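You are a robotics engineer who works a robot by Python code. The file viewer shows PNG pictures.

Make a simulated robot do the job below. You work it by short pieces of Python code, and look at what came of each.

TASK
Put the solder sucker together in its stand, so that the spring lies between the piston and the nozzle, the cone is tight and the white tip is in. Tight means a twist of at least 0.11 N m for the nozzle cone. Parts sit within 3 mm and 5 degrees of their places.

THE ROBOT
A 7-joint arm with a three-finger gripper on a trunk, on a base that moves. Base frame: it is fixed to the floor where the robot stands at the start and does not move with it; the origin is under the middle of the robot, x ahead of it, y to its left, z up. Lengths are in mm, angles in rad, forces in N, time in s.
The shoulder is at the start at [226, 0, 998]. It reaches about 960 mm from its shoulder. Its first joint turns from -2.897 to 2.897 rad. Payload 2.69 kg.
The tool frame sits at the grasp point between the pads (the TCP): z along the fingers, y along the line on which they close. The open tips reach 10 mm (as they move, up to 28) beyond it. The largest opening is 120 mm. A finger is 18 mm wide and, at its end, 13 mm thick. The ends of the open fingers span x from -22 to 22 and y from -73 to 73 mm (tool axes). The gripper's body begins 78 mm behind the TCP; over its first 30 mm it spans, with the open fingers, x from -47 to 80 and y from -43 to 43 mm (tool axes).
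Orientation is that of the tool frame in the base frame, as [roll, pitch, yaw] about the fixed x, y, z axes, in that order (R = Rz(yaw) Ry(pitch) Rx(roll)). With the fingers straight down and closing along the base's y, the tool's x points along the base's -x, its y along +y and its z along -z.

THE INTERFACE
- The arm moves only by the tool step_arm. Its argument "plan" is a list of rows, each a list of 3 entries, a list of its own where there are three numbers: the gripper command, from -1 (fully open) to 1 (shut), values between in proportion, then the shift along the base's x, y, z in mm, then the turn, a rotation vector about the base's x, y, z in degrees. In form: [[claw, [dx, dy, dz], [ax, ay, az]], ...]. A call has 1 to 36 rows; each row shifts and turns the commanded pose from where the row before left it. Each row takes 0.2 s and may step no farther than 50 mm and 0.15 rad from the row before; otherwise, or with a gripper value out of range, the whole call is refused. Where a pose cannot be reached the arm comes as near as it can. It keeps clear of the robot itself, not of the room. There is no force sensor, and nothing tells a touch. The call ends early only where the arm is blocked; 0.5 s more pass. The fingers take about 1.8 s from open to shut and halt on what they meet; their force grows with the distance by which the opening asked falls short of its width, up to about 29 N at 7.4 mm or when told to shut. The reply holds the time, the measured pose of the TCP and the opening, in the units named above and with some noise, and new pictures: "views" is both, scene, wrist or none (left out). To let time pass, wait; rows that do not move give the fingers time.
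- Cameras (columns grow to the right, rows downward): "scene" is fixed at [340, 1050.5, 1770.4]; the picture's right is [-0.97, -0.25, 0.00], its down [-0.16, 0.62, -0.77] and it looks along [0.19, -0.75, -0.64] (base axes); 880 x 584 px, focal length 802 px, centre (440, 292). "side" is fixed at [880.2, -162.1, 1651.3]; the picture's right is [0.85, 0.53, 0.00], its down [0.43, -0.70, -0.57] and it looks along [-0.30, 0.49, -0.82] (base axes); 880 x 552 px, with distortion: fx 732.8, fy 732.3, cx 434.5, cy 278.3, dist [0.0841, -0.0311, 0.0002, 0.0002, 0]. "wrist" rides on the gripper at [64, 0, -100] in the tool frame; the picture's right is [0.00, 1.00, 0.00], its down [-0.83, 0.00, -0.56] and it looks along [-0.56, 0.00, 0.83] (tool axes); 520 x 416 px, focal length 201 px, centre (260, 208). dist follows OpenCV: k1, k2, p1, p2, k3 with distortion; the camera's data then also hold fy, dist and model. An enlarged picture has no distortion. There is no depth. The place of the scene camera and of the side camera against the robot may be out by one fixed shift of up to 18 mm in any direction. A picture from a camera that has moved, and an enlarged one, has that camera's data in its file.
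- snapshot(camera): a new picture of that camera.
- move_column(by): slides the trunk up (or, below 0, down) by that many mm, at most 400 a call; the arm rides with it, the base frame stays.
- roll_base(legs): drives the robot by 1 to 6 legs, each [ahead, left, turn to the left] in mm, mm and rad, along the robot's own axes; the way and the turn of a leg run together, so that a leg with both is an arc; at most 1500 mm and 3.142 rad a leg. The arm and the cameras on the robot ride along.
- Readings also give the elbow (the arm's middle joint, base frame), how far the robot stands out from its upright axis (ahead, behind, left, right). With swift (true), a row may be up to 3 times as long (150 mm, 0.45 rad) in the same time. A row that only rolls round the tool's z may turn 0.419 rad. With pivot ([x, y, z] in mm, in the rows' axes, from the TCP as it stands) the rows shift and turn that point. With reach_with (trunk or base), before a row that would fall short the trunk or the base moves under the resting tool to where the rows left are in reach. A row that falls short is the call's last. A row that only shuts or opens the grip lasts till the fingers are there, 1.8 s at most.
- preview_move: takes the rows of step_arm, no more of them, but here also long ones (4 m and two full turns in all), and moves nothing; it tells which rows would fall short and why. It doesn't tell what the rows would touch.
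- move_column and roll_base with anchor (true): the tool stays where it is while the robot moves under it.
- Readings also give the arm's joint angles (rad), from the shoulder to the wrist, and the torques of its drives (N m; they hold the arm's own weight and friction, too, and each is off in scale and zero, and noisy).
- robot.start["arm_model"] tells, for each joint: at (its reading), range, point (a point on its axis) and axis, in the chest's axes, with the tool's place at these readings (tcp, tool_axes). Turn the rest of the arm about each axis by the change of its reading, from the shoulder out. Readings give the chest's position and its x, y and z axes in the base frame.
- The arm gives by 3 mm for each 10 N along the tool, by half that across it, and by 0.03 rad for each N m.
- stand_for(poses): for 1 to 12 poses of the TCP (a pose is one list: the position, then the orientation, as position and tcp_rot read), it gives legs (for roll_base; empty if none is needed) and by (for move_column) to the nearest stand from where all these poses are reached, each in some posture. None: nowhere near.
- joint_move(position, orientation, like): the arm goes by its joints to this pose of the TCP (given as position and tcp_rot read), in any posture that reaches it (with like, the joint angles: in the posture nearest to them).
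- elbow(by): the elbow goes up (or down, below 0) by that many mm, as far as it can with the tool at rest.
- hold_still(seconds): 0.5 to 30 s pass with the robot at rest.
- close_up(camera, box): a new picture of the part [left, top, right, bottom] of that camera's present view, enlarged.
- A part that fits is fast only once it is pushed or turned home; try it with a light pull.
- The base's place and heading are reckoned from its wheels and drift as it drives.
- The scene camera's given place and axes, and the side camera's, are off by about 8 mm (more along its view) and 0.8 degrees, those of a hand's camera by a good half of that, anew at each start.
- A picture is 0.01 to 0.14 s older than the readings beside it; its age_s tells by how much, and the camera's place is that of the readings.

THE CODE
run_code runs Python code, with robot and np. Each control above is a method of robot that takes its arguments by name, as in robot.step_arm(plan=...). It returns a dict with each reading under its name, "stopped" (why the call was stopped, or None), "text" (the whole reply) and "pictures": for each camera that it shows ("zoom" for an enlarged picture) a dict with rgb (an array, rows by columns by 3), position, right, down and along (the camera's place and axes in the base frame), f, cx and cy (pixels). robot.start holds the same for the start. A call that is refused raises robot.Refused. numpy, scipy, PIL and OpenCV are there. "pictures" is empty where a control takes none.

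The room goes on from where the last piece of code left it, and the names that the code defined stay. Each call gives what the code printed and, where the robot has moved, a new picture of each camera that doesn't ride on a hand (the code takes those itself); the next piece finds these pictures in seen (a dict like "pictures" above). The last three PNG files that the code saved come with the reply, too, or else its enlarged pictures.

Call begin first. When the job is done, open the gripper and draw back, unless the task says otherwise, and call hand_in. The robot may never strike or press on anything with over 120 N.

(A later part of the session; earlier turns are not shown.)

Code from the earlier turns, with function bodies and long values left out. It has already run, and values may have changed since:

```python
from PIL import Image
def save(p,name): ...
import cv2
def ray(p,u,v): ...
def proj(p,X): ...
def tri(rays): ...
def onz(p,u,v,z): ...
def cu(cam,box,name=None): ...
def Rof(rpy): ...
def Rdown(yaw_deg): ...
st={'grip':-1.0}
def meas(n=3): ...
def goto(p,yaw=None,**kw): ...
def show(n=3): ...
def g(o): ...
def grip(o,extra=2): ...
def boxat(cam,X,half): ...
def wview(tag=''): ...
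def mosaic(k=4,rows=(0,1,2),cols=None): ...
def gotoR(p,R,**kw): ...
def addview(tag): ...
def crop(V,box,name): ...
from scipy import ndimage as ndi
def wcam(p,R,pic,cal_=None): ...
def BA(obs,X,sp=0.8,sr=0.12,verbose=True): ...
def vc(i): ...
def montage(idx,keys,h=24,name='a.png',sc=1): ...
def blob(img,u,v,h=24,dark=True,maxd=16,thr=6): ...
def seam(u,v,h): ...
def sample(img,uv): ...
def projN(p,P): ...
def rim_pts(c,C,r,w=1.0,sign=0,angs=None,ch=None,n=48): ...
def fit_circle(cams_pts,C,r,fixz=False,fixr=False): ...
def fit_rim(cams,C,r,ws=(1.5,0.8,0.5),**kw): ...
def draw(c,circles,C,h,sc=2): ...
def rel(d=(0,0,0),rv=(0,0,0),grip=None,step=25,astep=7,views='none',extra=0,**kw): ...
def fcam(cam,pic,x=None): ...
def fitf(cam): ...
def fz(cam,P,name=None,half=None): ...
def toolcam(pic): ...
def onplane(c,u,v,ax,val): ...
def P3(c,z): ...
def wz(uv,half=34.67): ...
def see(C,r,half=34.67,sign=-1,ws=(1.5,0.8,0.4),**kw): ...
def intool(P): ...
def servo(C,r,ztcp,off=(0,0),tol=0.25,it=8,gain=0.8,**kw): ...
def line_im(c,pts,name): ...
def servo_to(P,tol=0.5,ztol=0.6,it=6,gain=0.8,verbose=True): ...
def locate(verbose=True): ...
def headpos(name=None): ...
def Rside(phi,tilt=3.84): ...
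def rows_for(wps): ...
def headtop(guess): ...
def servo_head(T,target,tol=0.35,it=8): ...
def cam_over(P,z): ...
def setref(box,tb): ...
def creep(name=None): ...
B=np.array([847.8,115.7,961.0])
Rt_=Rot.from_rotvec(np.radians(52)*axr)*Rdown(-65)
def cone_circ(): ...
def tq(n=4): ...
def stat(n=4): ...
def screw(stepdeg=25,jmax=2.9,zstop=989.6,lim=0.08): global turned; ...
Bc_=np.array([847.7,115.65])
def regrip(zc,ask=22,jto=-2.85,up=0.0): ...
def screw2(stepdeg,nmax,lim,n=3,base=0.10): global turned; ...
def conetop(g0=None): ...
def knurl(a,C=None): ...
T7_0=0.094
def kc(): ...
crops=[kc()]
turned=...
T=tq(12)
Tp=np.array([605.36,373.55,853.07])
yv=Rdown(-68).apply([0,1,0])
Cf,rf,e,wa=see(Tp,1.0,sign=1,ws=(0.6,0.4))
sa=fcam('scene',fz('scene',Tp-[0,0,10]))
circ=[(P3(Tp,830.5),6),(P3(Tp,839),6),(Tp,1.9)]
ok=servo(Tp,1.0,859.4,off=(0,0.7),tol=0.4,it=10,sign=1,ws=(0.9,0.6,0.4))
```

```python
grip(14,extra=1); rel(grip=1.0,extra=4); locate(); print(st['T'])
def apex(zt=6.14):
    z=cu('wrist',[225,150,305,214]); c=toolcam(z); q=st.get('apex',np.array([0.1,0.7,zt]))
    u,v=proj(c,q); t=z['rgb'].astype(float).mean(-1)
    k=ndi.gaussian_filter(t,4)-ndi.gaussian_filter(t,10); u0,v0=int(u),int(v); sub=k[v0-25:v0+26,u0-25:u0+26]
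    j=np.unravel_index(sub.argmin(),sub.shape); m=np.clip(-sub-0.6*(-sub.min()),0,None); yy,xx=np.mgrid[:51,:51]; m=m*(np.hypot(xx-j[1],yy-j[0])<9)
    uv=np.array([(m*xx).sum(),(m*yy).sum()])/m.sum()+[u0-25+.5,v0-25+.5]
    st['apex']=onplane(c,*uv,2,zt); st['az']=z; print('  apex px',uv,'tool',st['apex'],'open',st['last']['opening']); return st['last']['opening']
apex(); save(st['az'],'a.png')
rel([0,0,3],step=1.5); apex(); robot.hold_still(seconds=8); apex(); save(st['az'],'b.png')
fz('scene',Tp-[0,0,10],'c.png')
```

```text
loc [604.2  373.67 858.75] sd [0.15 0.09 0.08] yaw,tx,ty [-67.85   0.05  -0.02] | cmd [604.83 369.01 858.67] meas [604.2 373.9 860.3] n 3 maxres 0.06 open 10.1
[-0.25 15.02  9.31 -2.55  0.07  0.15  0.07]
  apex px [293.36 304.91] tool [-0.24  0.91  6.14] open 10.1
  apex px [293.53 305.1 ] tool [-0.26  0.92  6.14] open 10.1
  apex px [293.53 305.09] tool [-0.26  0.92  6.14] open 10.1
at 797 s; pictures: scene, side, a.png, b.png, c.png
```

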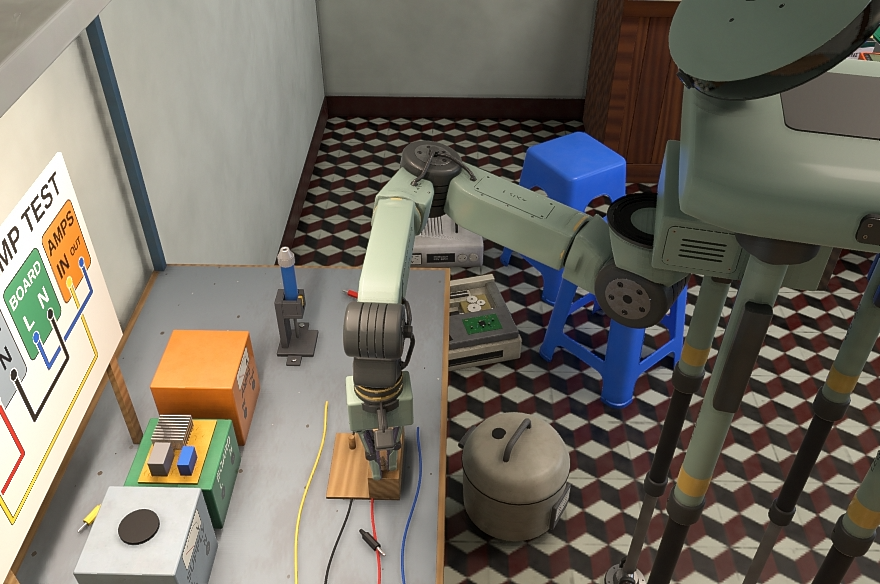

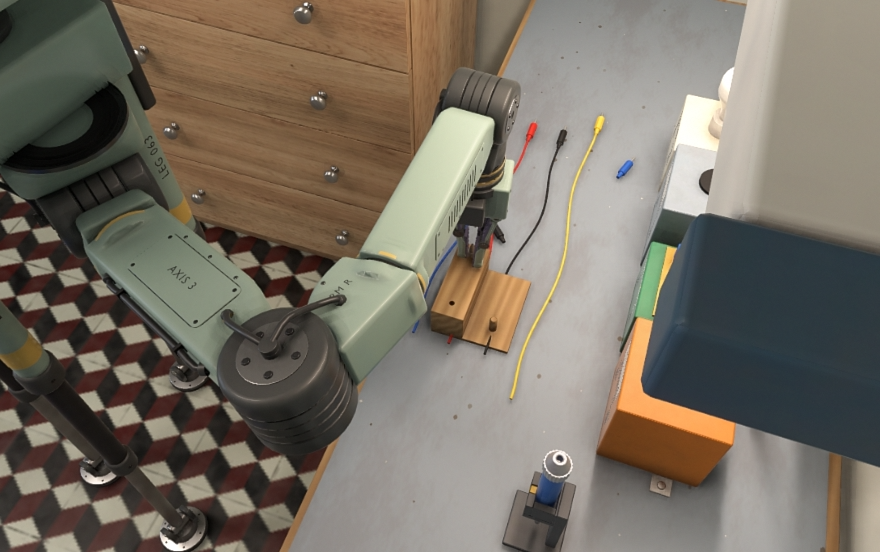

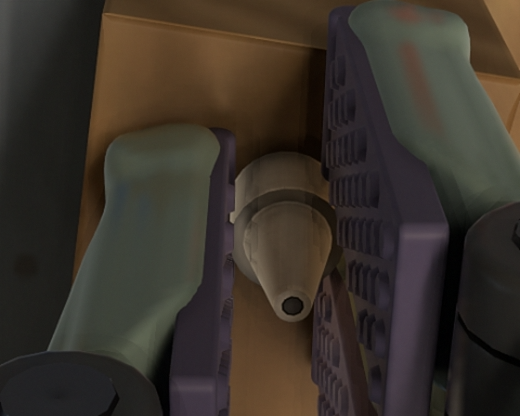

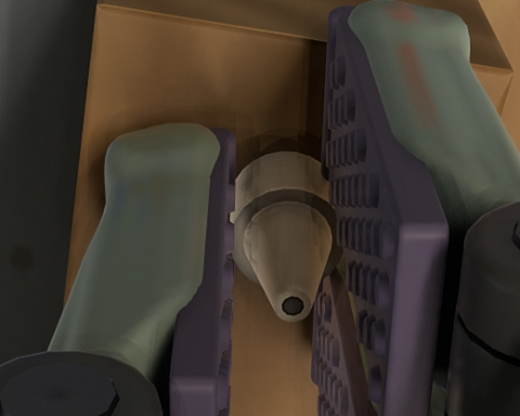

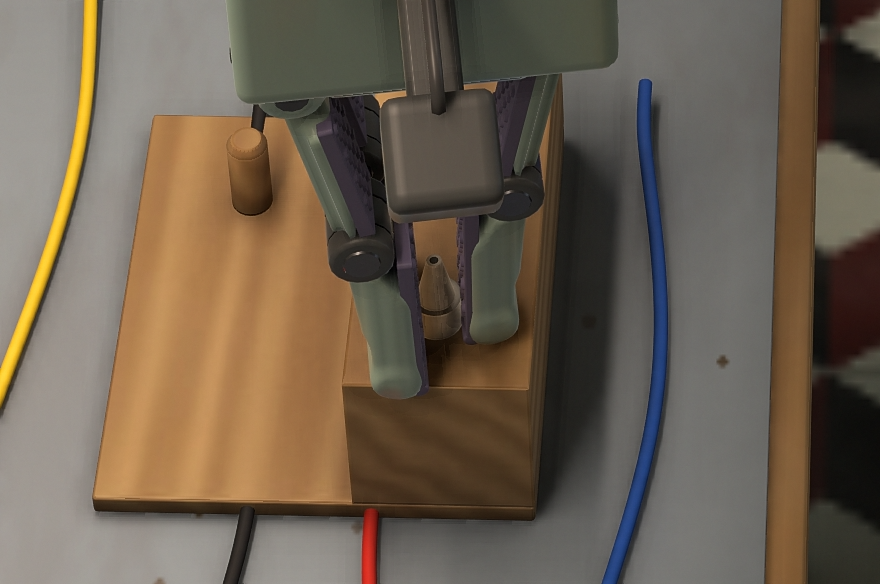

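```python
rel([0,0,14],step=2); apex(5.65); rel([0,0,20],step=4); apex(5.65)
goto([660,320,915],-65,step=6); apex(5.65)
gotoR([690,290,925],Rt_,astep=3,step=6); apex(5.65); locate()
pz=fcam('scene',fz('scene',st['pe']+st['Re'].apply([0,0,22])))
tf=lambda q: st['pe']+st['Re'].apply(q)
im=draw(pz,[],tf([0,0,22]),90,sc=4); u0,v0=proj(pz,tf([0,0,22])); u0,v0=int(u0)-90,int(v0)-90
for zt_ in (5.65,19.7,28.2,33,38):
    u,v=proj(pz,tf([0,0.8,zt_])); cv2.circle(im,(int((u-u0)*4),int((v-v0)*4)),2,(255,0,0),-1)
Image.fromarray(im).save('a.png'); print(pz['f']/((st['pe']-pz['position'])@pz['along'])*4)
```

```text
apex px [295.89 307.78] tool [-0.26  1.13  5.65] open 10.1
  apex px [294.08 309.81] tool [-0.49  0.96  5.65] open 10.1
  apex px [290.89 309.61] tool [-0.47  0.66  5.65] open 10.1
  apex px [291.61 307.9 ] tool [-0.28  0.72  5.65] open 10.1
loc [690.37 292.24 927.08] sd [0.8  0.51 1.28] yaw,tx,ty [-52.91  45.67  28.  ] | cmd [690. 290. 925.] meas [690.7 293.4 927.2] n 1 maxres 0.01 open 10.1
16.568286572592633
at 808 s; pictures: scene, side, a.png
```

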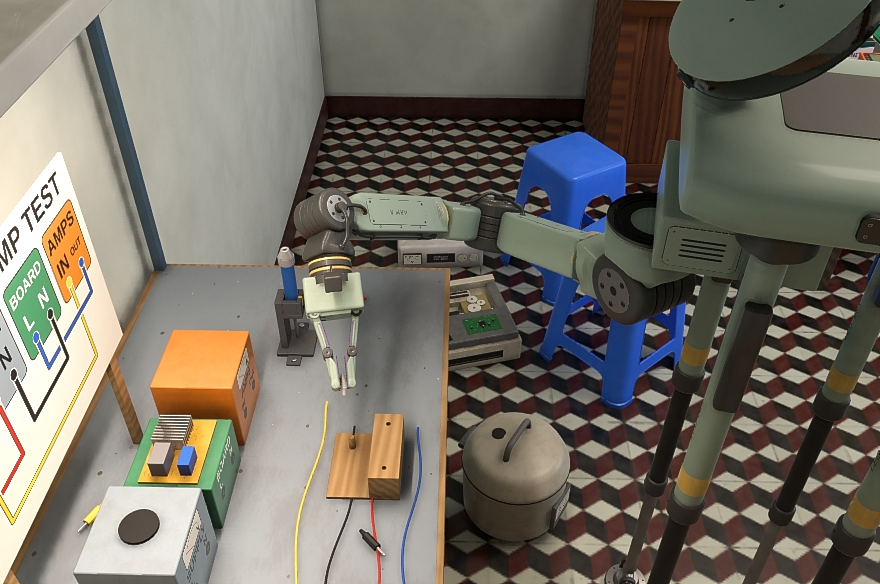

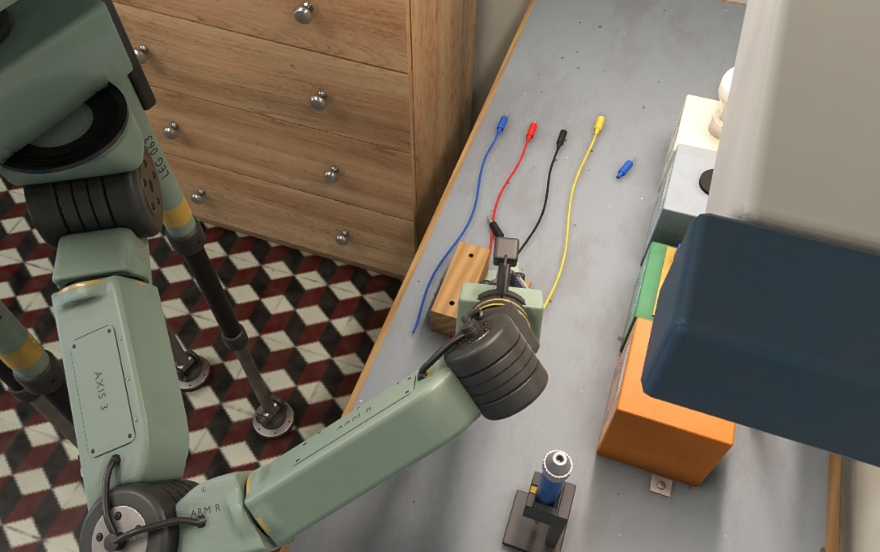

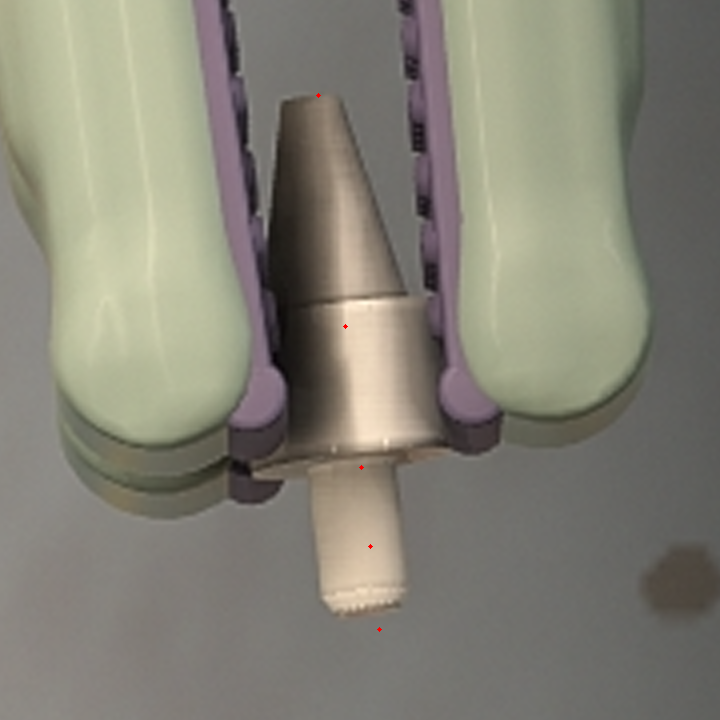

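```python
gotoR([705,265,930],Rdown(-62),astep=3,step=6); apex(5.65)
for P in ([765,170,960],[785,150,1038],[848,112,1036]):
    goto(P,step=6)
    if apex(5.65)<8: break
locate()
sa=fcam('scene',fz('scene',B+[0,0,35],'a.png')); sb=fcam('side',fz('side',B+[0,0,30],'b.png')); wa=wcam(st['pe'],st['Re'],cu('wrist',[225,135,305,199],'c.png'))
```

```text
apex px [290.88 310.03] tool [-0.52  0.66  5.65] open 10.1
  apex px [292.34 306.75] tool [-0.15  0.78  5.65] open 10.1
  apex px [293.09 307.64] tool [-0.25  0.86  5.65] open 10.1
  apex px [292.81 306.94] tool [-0.17  0.83  5.65] open 10.1
loc [ 847.03  114.26 1037.32] sd [0.21 0.37 0.11] yaw,tx,ty [-61.92  -0.16   0.19] | cmd [ 848.  112. 1036.] meas [ 845.6  115.7 1036.5] n 9 maxres 0.32 open 10.1
at 823 s; pictures: scene, side, a.png, b.png, c.png
```

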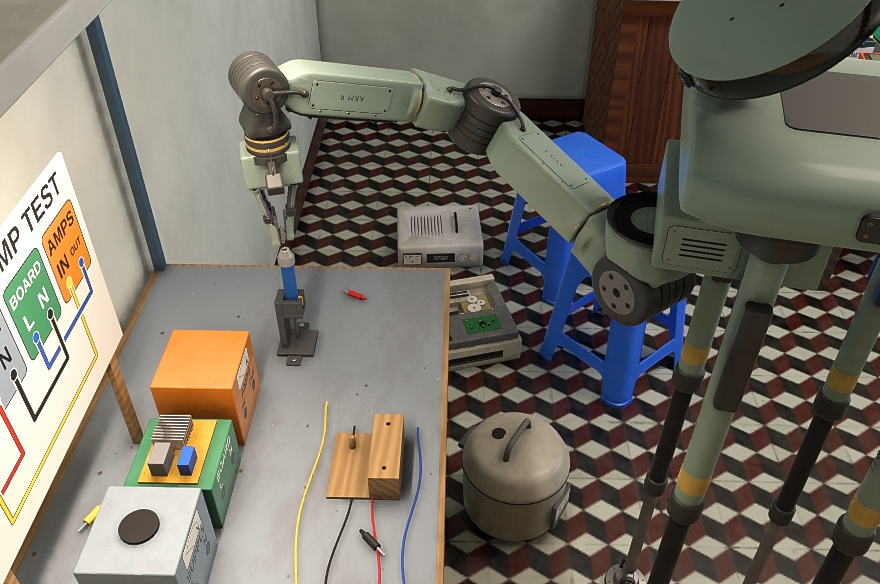

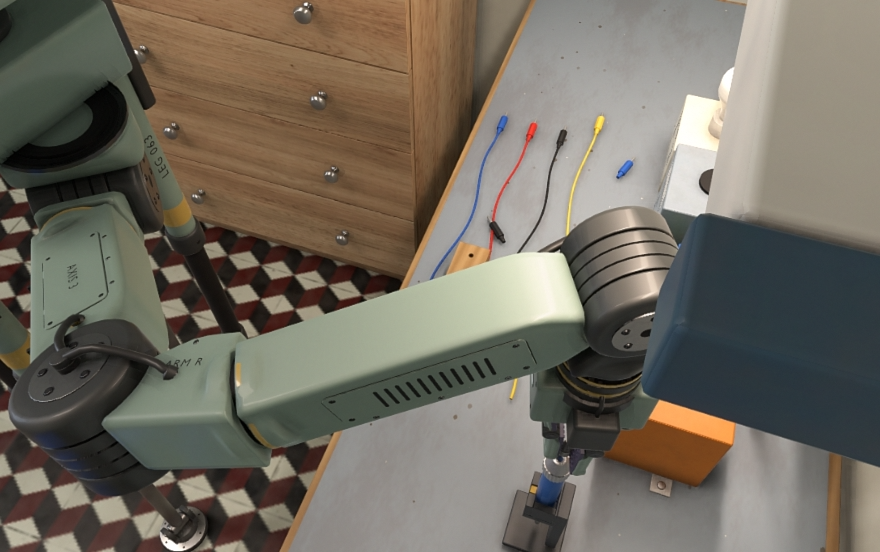

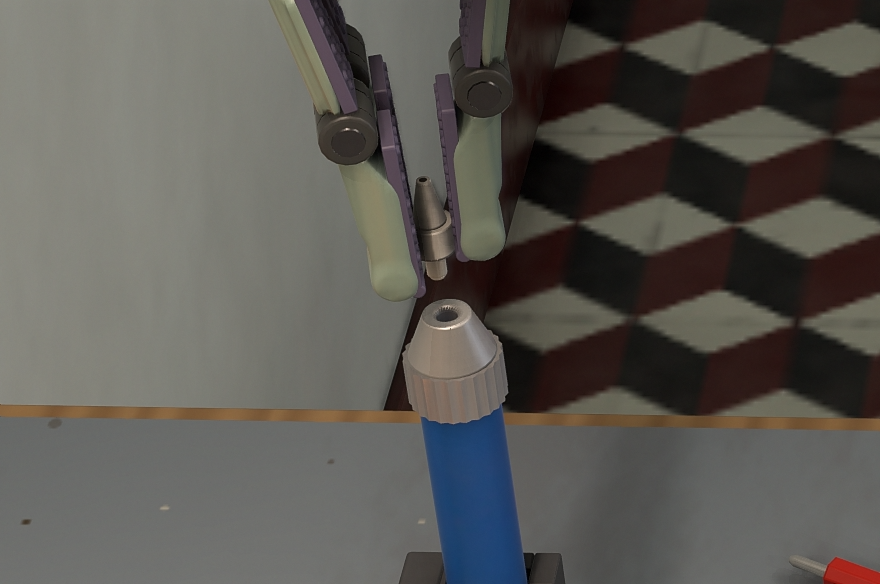

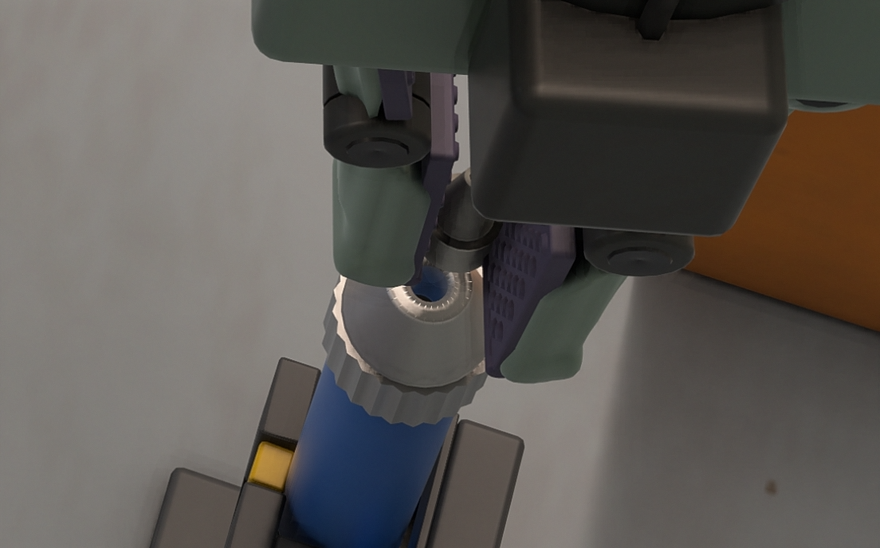

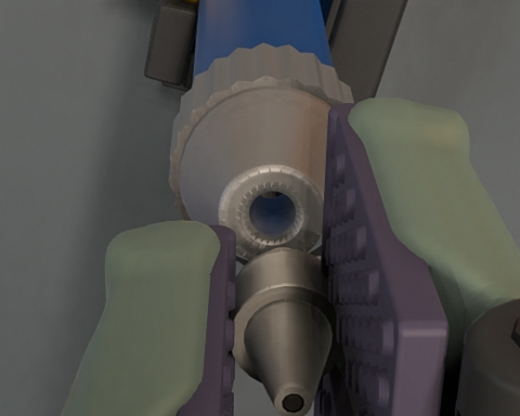

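```python
K,e=tri([ray(wa,272,213.5),ray(sa,446,314),ray(sb,433,283)]); print(K,e)
K2,rk,e=fit_rim([wa,sa,sb],K,4.0,sign=1,ws=(0.7,0.5)); print(K2,rk,e)
stem_t=np.array([0.1,0.75,36.7]); Ps=st['pe']+st['Re'].apply(stem_t); print('stem',Ps,proj(sa,Ps),'apex',proj(sa,st['pe']+st['Re'].apply(st['apex'])))
circ=[(K,6.3),(K,4),(Ps+[0,0,0.6],2.65),(Ps+[0,0,8.5],6)]
Image.fromarray(np.hstack([draw(c,circ,K+[0,0,8],h,sc=s) for c,h,s in ((sa,60,4),(sb,60,4),(wa,120,2))])).save('a.png')
```

```text
[846.98 115.11 988.38] [0.46, 0.31, 0.17]
[846.76 115.19 988.72] 3.5562747175027907 0.16837397226284212
stem [ 847.52  114.59 1000.61] [440.34 275.65] apex [425.02 179.15]
at 823 s; pictures: a.png
```

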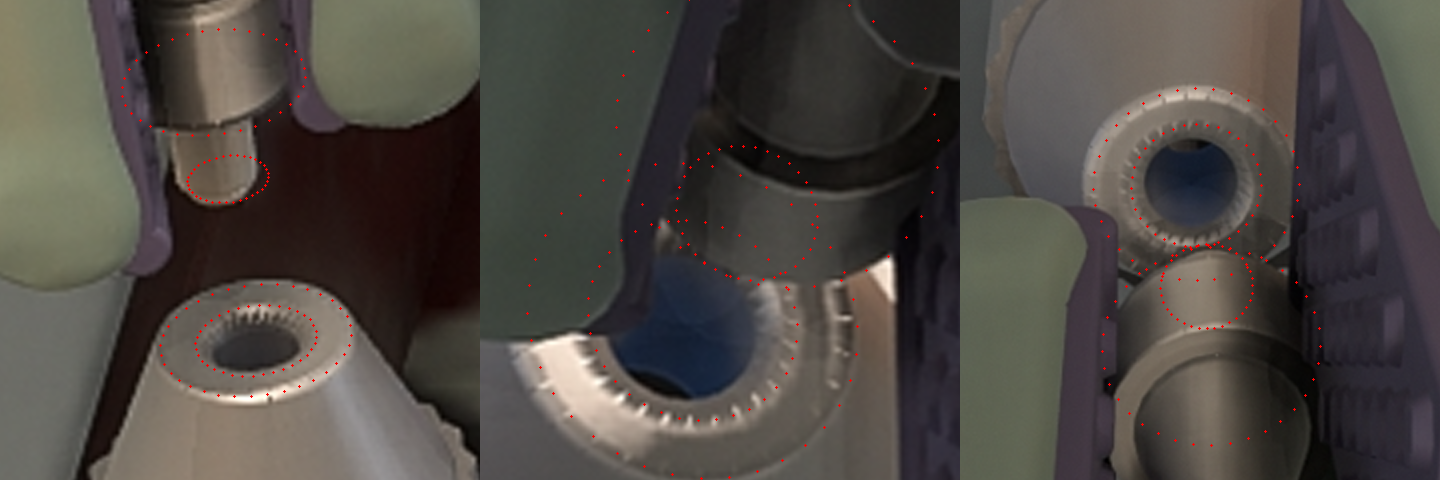

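```python
TT=np.array([846.03,114.53])
servo_to([TT[0],TT[1],1027.3],tol=0.45,ztol=0.8,it=8); apex(5.65); T0=stat(6)
def look(name='a.png'):
    sa=fcam('scene',fz('scene',B+[0,0,35])); sb=fcam('side',fz('side',B+[0,0,30])); wa=wcam(st['pe'],st['Re'],cu('wrist',[225,135,305,199]))
    Image.fromarray(np.hstack([draw(c,[],K+[0,0,8],h,sc=s) for c,h,s in ((sa,80,3),(sb,80,3),(wa,120,2))])).save(name)
look()
```

```text
tcp [ 847.03  114.3  1037.35] err [ -1.     0.23 -10.05] open 10.1
  tcp [ 846.62  114.19 1029.22] err [-0.59  0.34 -1.92] open 10.1
  tcp [ 846.32  115.11 1027.15] err [-0.29 -0.58  0.15] open 10.1
  tcp [ 846.36  115.19 1027.19] err [-0.33 -0.66  0.11] open 10.1
  tcp [ 845.66  113.87 1026.16] err [0.37 0.66 1.14] open 10.1
  tcp [ 846.39  115.1  1026.19] err [-0.36 -0.57  1.11] open 10.1
  tcp [ 845.64  113.93 1027.17] err [0.39 0.6  0.13] open 10.1
  tcp [ 846.04  114.32 1027.61] err [-0.01  0.21 -0.31] open 10.1
  apex px [292.9  306.92] tool [-0.17  0.84  5.65] open 10.1
z 1027.60 xy [846.05 114.31] cmdz 1026.5 diff 1.14 T [-0.272, 19.715, 8.785, -2.76, 0.115, 0.162, 0.097] J7 -1.314 open 10.1
at 834 s; pictures: scene, side, a.png
```

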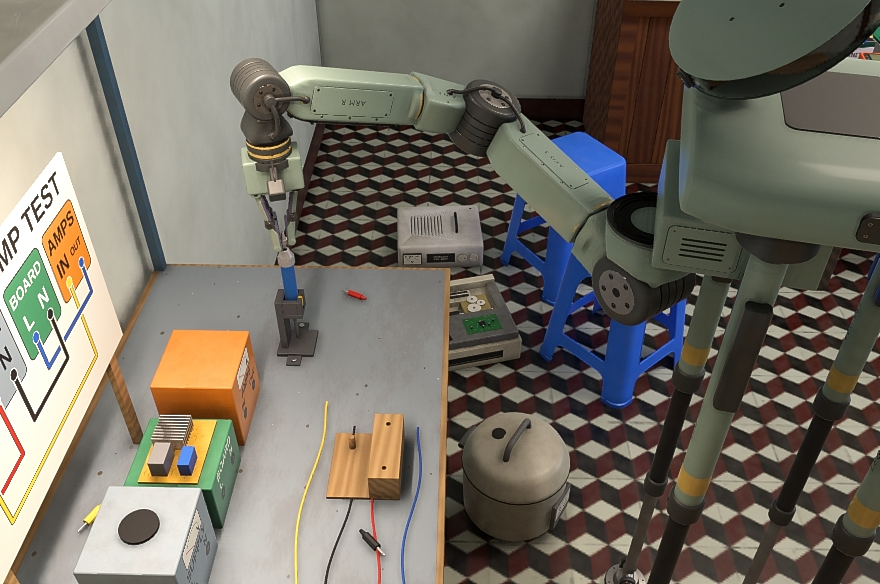

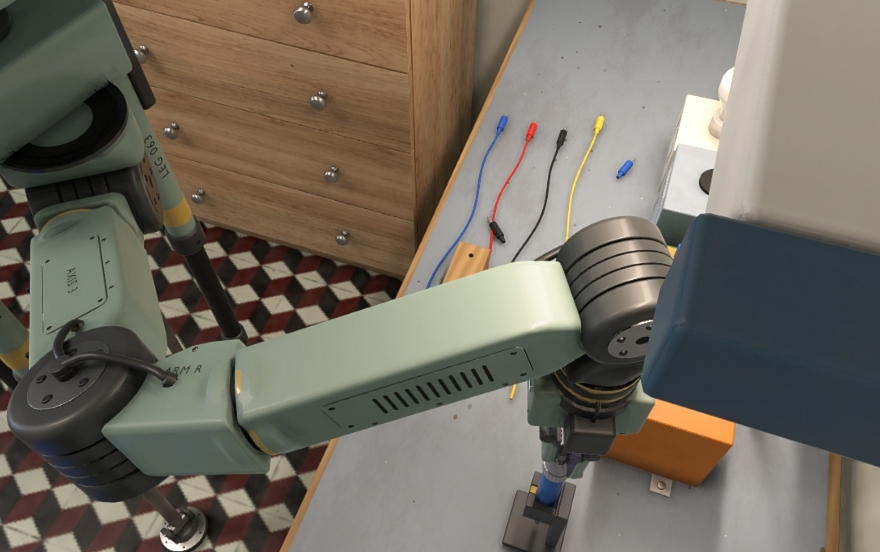

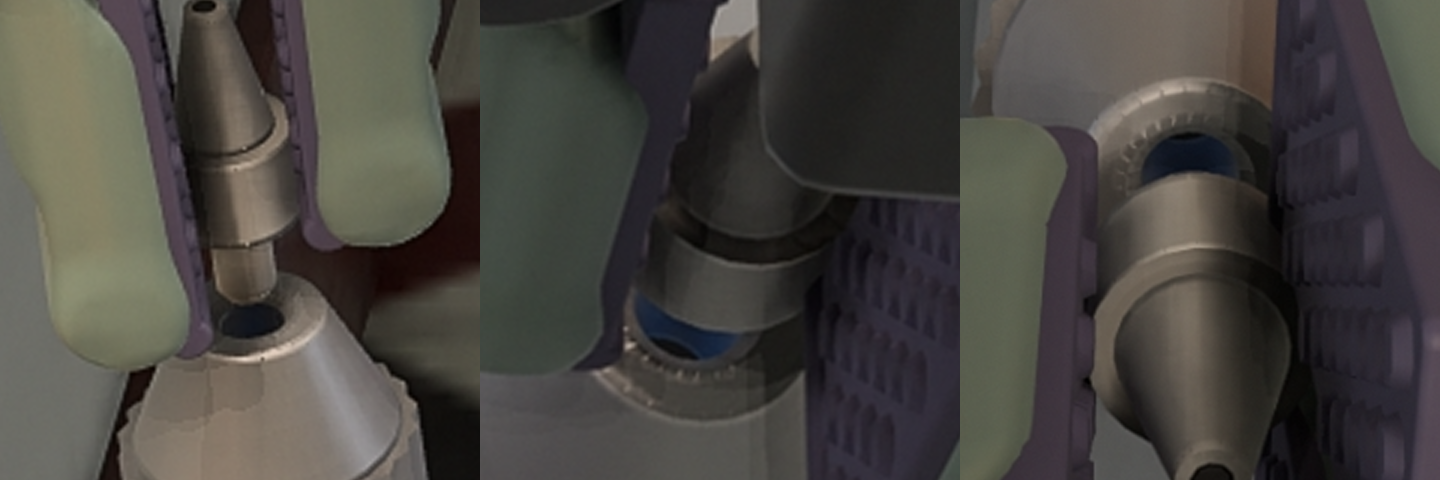

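```python
def push(n,flim):
    for i in range(n):
        rel([0,0,-1]); T=stat(3); F=(T0[1]-T[1])/0.40; print('   F~%.1f'%F,end=' '); apex(5.65)
        if F>flim or abs(st['apex'][0]+0.17)>1.2: break
push(11,6); look()
```

```text
z 1026.53 xy [846.09 114.35] cmdz 1025.5 diff 1.08 T [-0.493, 19.927, 8.65, -2.687, 0.083, 0.127, 0.117] J7 -1.314 open 10.1
   F~-0.5   apex px [292.88 306.92] tool [-0.17  0.84  5.65] open 10.1
z 1026.56 xy [845.08 114.08] cmdz 1024.5 diff 2.11 T [-0.54, 19.743, 8.863, -2.71, 0.107, 0.163, 0.093] J7 -1.311 open 10.1
   F~-0.1   apex px [292.85 306.93] tool [-0.17  0.83  5.65] open 10.1
z 1024.82 xy [845.08 114.15] cmdz 1023.5 diff 1.36 T [-0.22, 19.373, 8.493, -2.627, 0.14, 0.18, 0.093] J7 -1.311 open 10.1
   F~0.9   apex px [292.86 306.91] tool [-0.17  0.83  5.65] open 10.1
z 1024.26 xy [845.01 114.12] cmdz 1022.5 diff 1.80 T [-0.31, 19.317, 8.327, -2.523, 0.127, 0.2, 0.103] J7 -1.309 open 10.1
   F~1.0   apex px [292.82 306.89] tool [-0.17  0.83  5.65] open 10.1
z 1023.88 xy [844.95 114.14] cmdz 1021.5 diff 2.42 T [-0.357, 19.053, 8.137, -2.503, 0.137, 0.207, 0.103] J7 -1.309 open 10.1
   F~1.7   apex px [292.8  306.87] tool [-0.16  0.83  5.65] open 10.1
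z 1023.62 xy [844.9  114.23] cmdz 1020.5 diff 3.16 T [-0.24, 18.9, 8.02, -2.513, 0.163, 0.213, 0.1] J7 -1.309 open 10.1
   F~2.0   apex px [292.81 306.84] tool [-0.16  0.83  5.65] open 10.1
z 1022.85 xy [844.74 114.19] cmdz 1019.5 diff 3.39 T [-0.333, 18.45, 7.747, -2.463, 0.153, 0.223, 0.107] J7 -1.307 open 10.1
   F~3.2   apex px [292.82 306.85] tool [-0.16  0.83  5.65] open 10.1
z 1022.53 xy [844.84 113.72] cmdz 1018.5 diff 4.08 T [-0.163, 18.08, 7.467, -2.28, 0.117, 0.267, 0.087] J7 -1.309 open 10.1
   F~4.1   apex px [292.83 306.86] tool [-0.16  0.83  5.65] open 10.1
z 1021.51 xy [845.68 114.37] cmdz 1017.5 diff 4.05 T [-0.197, 17.717, 7.0, -2.22, 0.11, 0.253, 0.11] J7 -1.309 open 10.1
   F~5.0   apex px [292.77 306.81] tool [-0.16  0.83  5.65] open 10.1
z 1021.73 xy [844.93 114.26] cmdz 1016.5 diff 5.28 T [-0.143, 17.797, 7.143, -2.437, 0.123, 0.317, 0.073] J7 -1.309 open 10.1
   F~4.8   apex px [292.78 306.89] tool [-0.17  0.83  5.65] open 10.1
z 1020.89 xy [844.75 114.47] cmdz 1015.5 diff 5.44 T [-0.197, 16.957, 6.39, -2.147, 0.143, 0.32, 0.097] J7 -1.307 open 10.1
   F~6.9   apex px [292.5  306.89] tool [-0.17  0.8   5.65] open 10.1
at 861 s; pictures: scene, side, a.png
```

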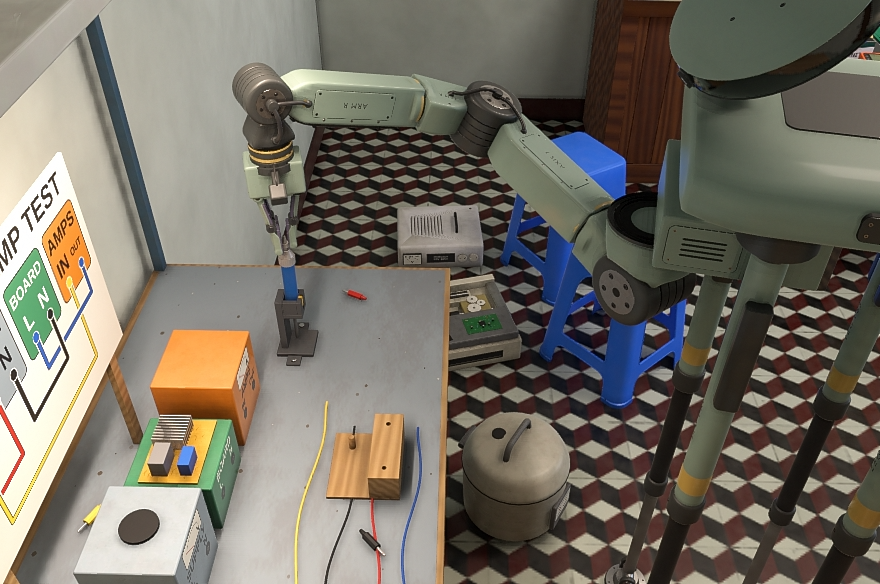

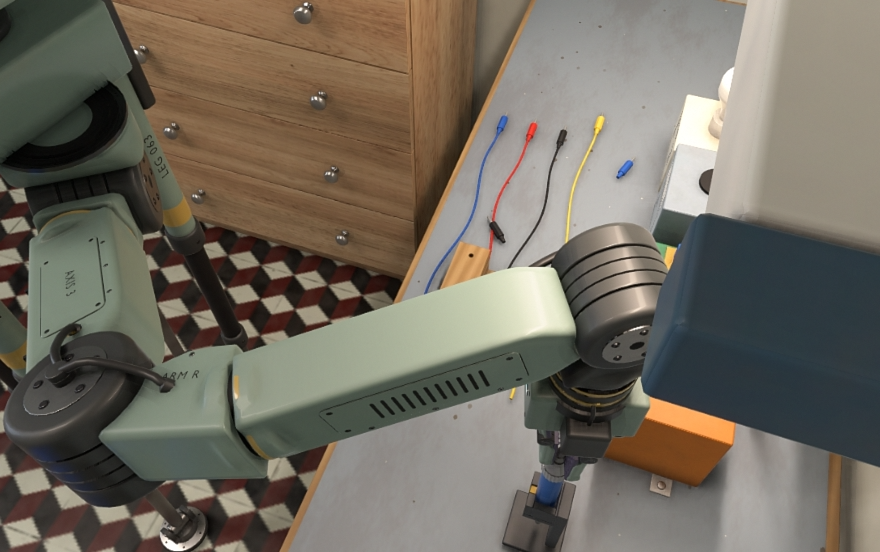

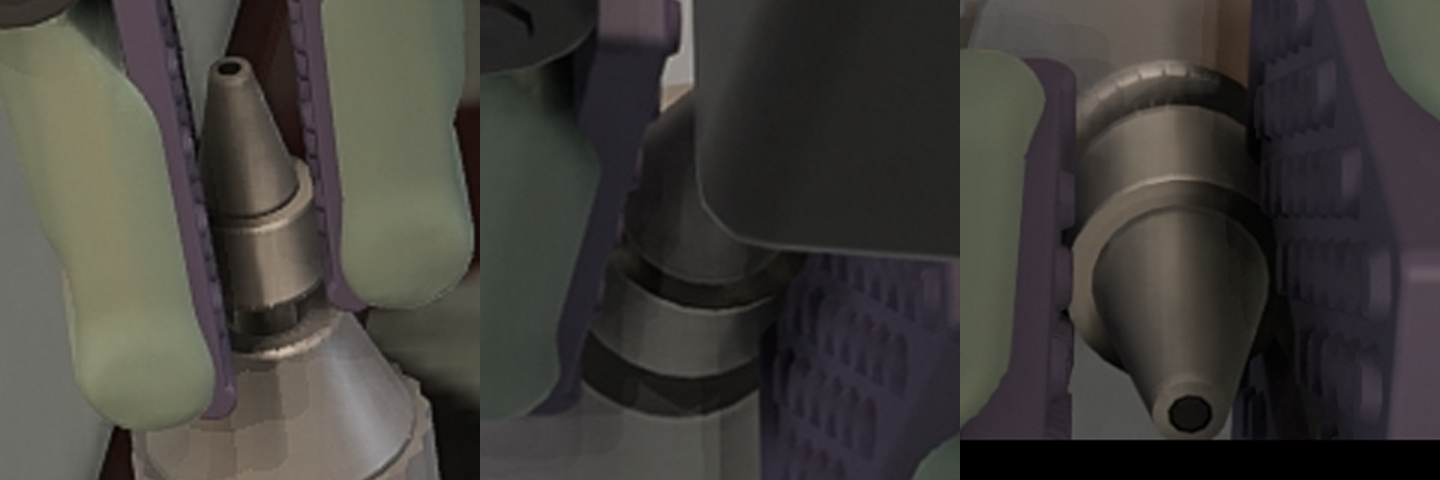

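```python
rel([0.8,0.2,0])
zs=[]
for i in range(14):
    rel([0,0,-1]); T=stat(3); F=(T0[1]-T[1])/0.40; print('   F~%.1f'%F,end=' '); apex(5.65); zs.append(st['pe'][2])
    if F>24 or abs(st['apex'][0]+0.17)>0.6: break
    if len(zs)>3 and zs[-4]-zs[-1]<0.25 and zs[-1]<1018: break
look()
```

```text
z 1020.77 xy [846.28 115.27] cmdz 1014.5 diff 6.31 T [-0.297, 17.137, 6.637, -2.35, 0.05, 0.15, 0.093] J7 -1.311 open 10.1
   F~6.4   apex px [292.52 306.75] tool [-0.15  0.8   5.65] open 10.1
z 1020.39 xy [846.83 114.99] cmdz 1013.5 diff 6.93 T [-0.223, 16.567, 6.17, -2.113, -0.02, 0.08, 0.097] J7 -1.312 open 10.1
   F~7.9   apex px [292.49 306.82] tool [-0.16  0.8   5.65] open 10.1
z 1020.19 xy [846.35 115.33] cmdz 1012.5 diff 7.73 T [-0.183, 16.493, 5.997, -2.093, 0.043, 0.127, 0.093] J7 -1.311 open 10.1
   F~8.1   apex px [292.51 306.88] tool [-0.16  0.8   5.65] open 10.1
z 1016.85 xy [846.82 115.5 ] cmdz 1011.5 diff 5.39 T [-0.447, 17.213, 6.777, -2.263, 0.097, 0.017, 0.11] J7 -1.309 open 10.1
   F~6.3   apex px [292.8  306.88] tool [-0.16  0.83  5.65] open 10.1
z 1016.31 xy [846.77 115.65] cmdz 1010.5 diff 5.86 T [-0.713, 16.19, 6.017, -1.823, 0.103, -0.06, 0.08] J7 -1.307 open 10.1
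   F~8.8   apex px [292.8  306.85] tool [-0.16  0.83  5.65] open 10.1
z 1016.27 xy [846.33 115.22] cmdz 1009.5 diff 6.81 T [-0.293, 15.553, 5.29, -1.887, 0.013, 0.1, 0.11] J7 -1.307 open 10.1
   F~10.4   apex px [292.79 306.95] tool [-0.17  0.83  5.65] open 10.1
z 1016.22 xy [845.99 115.31] cmdz 1008.5 diff 7.77 T [-0.627, 14.64, 4.573, -1.477, 0.28, 0.187, 0.097] J7 -1.306 open 10.1
   F~12.7   apex px [292.79 307.02] tool [-0.18  0.83  5.65] open 10.1
z 1016.21 xy [845.55 115.5 ] cmdz 1007.5 diff 8.75 T [-0.727, 13.657, 4.037, -1.233, 0.387, 0.207, 0.09] J7 -1.304 open 10.1
   F~15.1   apex px [292.51 307.  ] tool [-0.18  0.8   5.65] open 10.1
at 881 s; pictures: scene, side, a.png
```

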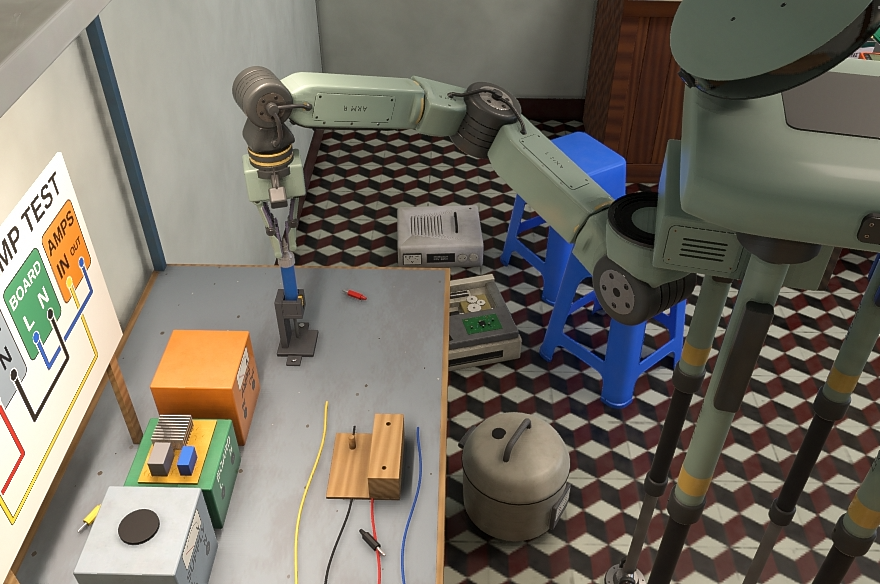

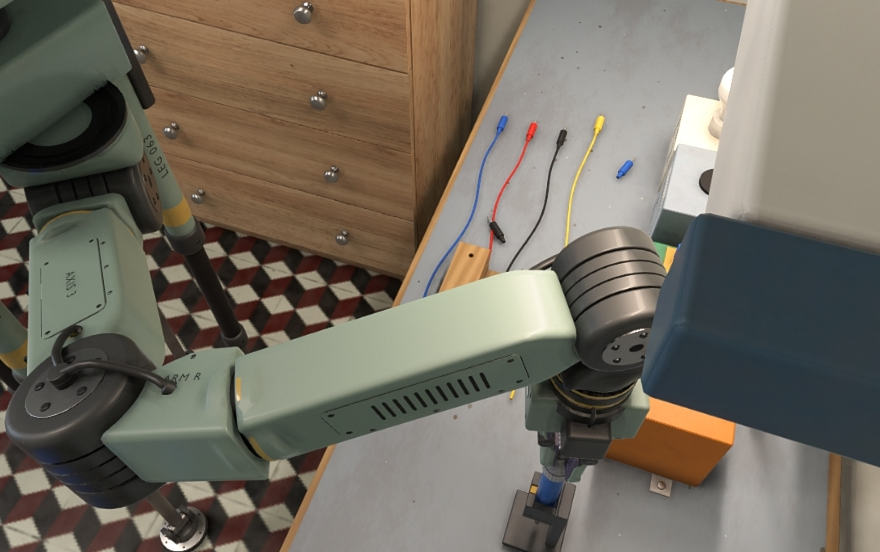

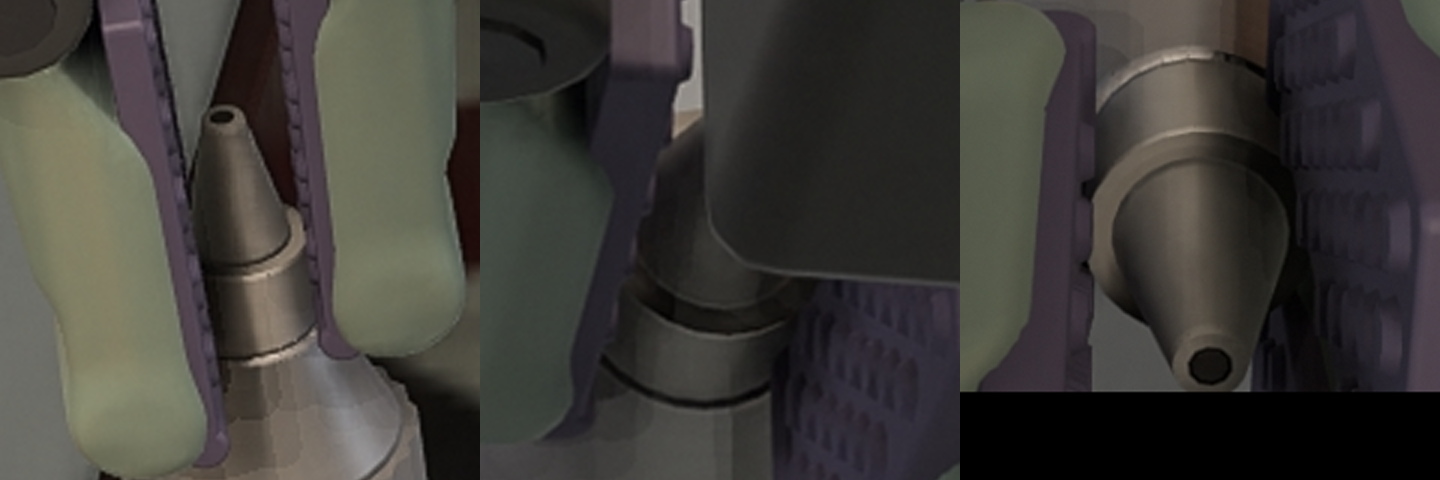

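```python
def btn():
    a=fcam('scene',fz('scene',B+[0,0,-10])); im=a['rgb'].astype(int)
    m=(im[...,0]-im[...,2]>70)&(im[...,1]-im[...,2]>45); m[:380]=0; m[:,:480]=0; m[:,580:]=0
    ys,xs=np.nonzero(m); print('  button top y %.1f x %.1f'%(np.percentile(ys,3),xs.mean())); return a
rel([0.6,0,7.3],step=2); stat(3); a0=btn()
rel([0,0,3.5],step=1); stat(3); apex(5.65); a1=btn()
rel([0,0,-4.5],step=1); stat(3); apex(5.65); a2=btn()
Image.fromarray(np.hstack([a['rgb'][60:560,330:600] for a in (a0,a1,a2)])).save('a.png')
```

```text
z 1016.42 xy [846.38 116.24] cmdz 1014.8 diff 1.66 T [-0.417, 19.77, 8.767, -2.573, 0.167, 0.113, 0.1] J7 -1.306 open 10.1
  button top y 460.0 x 522.7
z 1020.67 xy [846.71 115.03] cmdz 1018.3 diff 2.41 T [-0.33, 20.12, 9.12, -2.833, 0.113, 0.14, 0.087] J7 -1.311 open 10.1
  apex px [292.85 306.76] tool [-0.15  0.83  5.65] open 10.1
  button top y 449.0 x 518.4
z 1016.34 xy [846.97 115.2 ] cmdz 1013.8 diff 2.59 T [-0.297, 19.72, 8.84, -2.657, 0.11, 0.2, 0.097] J7 -1.307 open 10.1
  apex px [292.85 306.78] tool [-0.15  0.83  5.65] open 10.1
  button top y 460.0 x 516.7
at 890 s; pictures: scene, side, a.png
```

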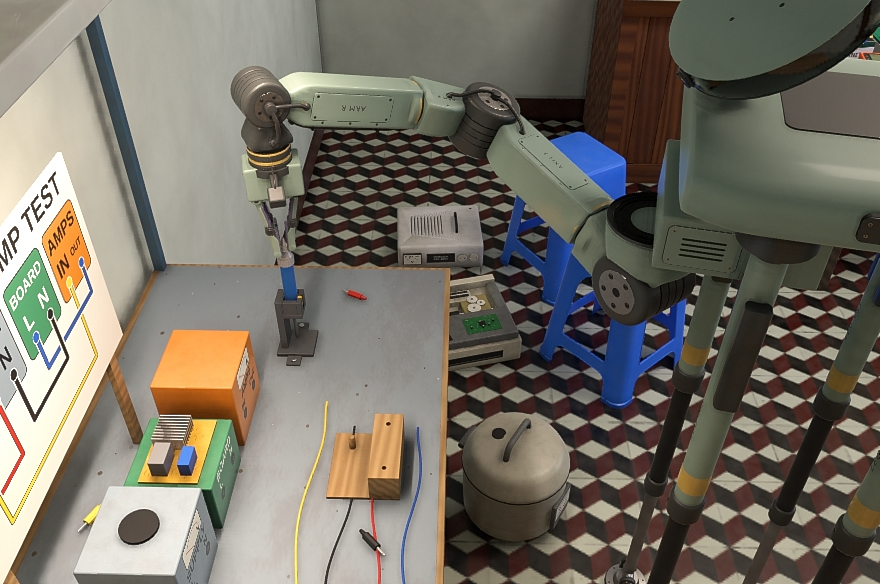

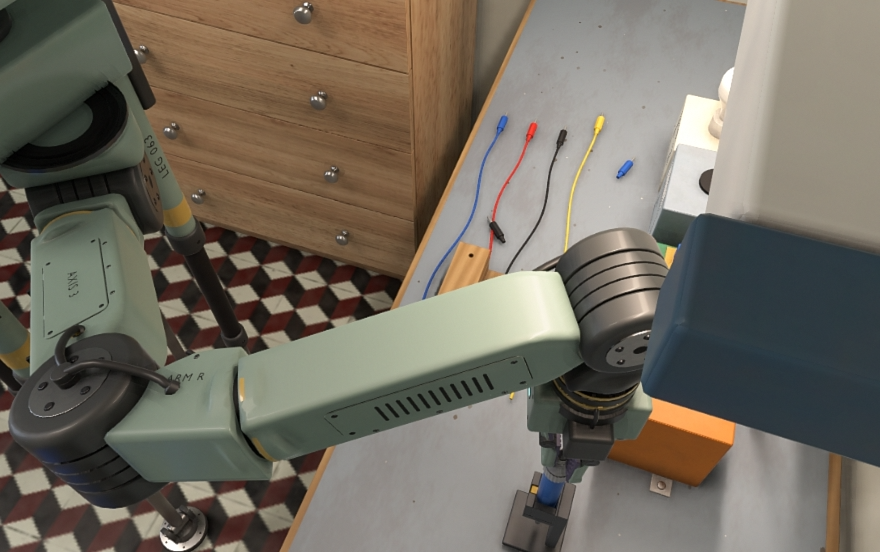

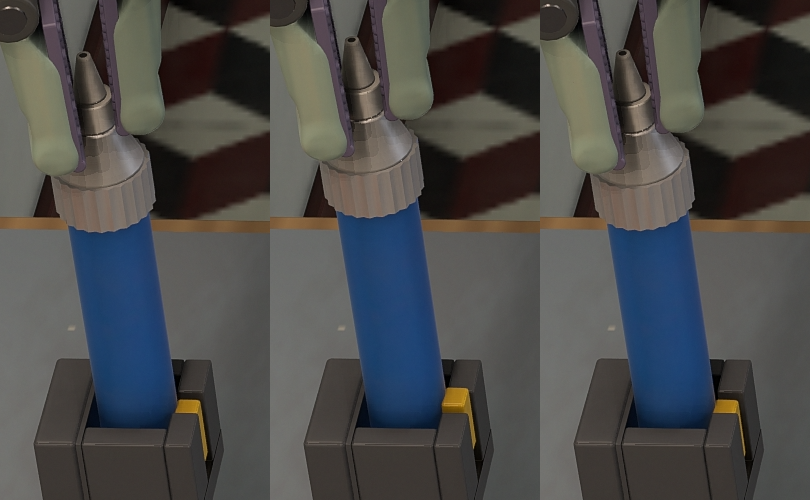

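```python
rel([0,0,-3],step=1); stat(3); rel([0.4,0,3],step=1); stat(3)
grip(45,extra=2); rel([0,0,55],step=10); grip(120)
goto([700,260,1080],-30); goto([560,420,1090],0)
robot.hold_still(seconds=3)
fa=fcam('scene',fz('scene',B+[0,0,10])); fb=fcam('side',fz('side',B+[0,0,10])); fc2=fcam('scene',fz('scene',B-[0,0,110]))
Ap,ra,e=fit_rim([fa,fb],np.array([847.5,115.7,1010.6]),1.0,sign=1,ws=(1.0,0.6,0.4),fixr=True); print('apex',Ap,e)
circ=[(Ap,1.9),(P3(Ap,Ap[2]-22.55),6),(P3(B,896),11)]
Image.fromarray(np.hstack([draw(fa,[],B+[0,0,22],110,sc=3),draw(fb,[],B+[0,0,12],110,sc=3)])).save('a.png')
save(fc2,'b.png')
cu('scene',[240,225,360,375],'c.png')
```

```text
z 1016.33 xy [846.64 115.46] cmdz 1010.8 diff 5.58 T [-0.577, 17.273, 6.69, -2.0, 0.247, 0.19, 0.103] J7 -1.307 open 10.1
z 1016.34 xy [847.68 115.06] cmdz 1013.8 diff 2.58 T [-0.263, 19.83, 8.803, -2.59, 0.09, 0.103, 0.093] J7 -1.311 open 10.1
apex [ 847.49  115.46 1010.68] 0.10512918268213252
at 908 s; pictures: scene, side, a.png, b.png, c.png
```

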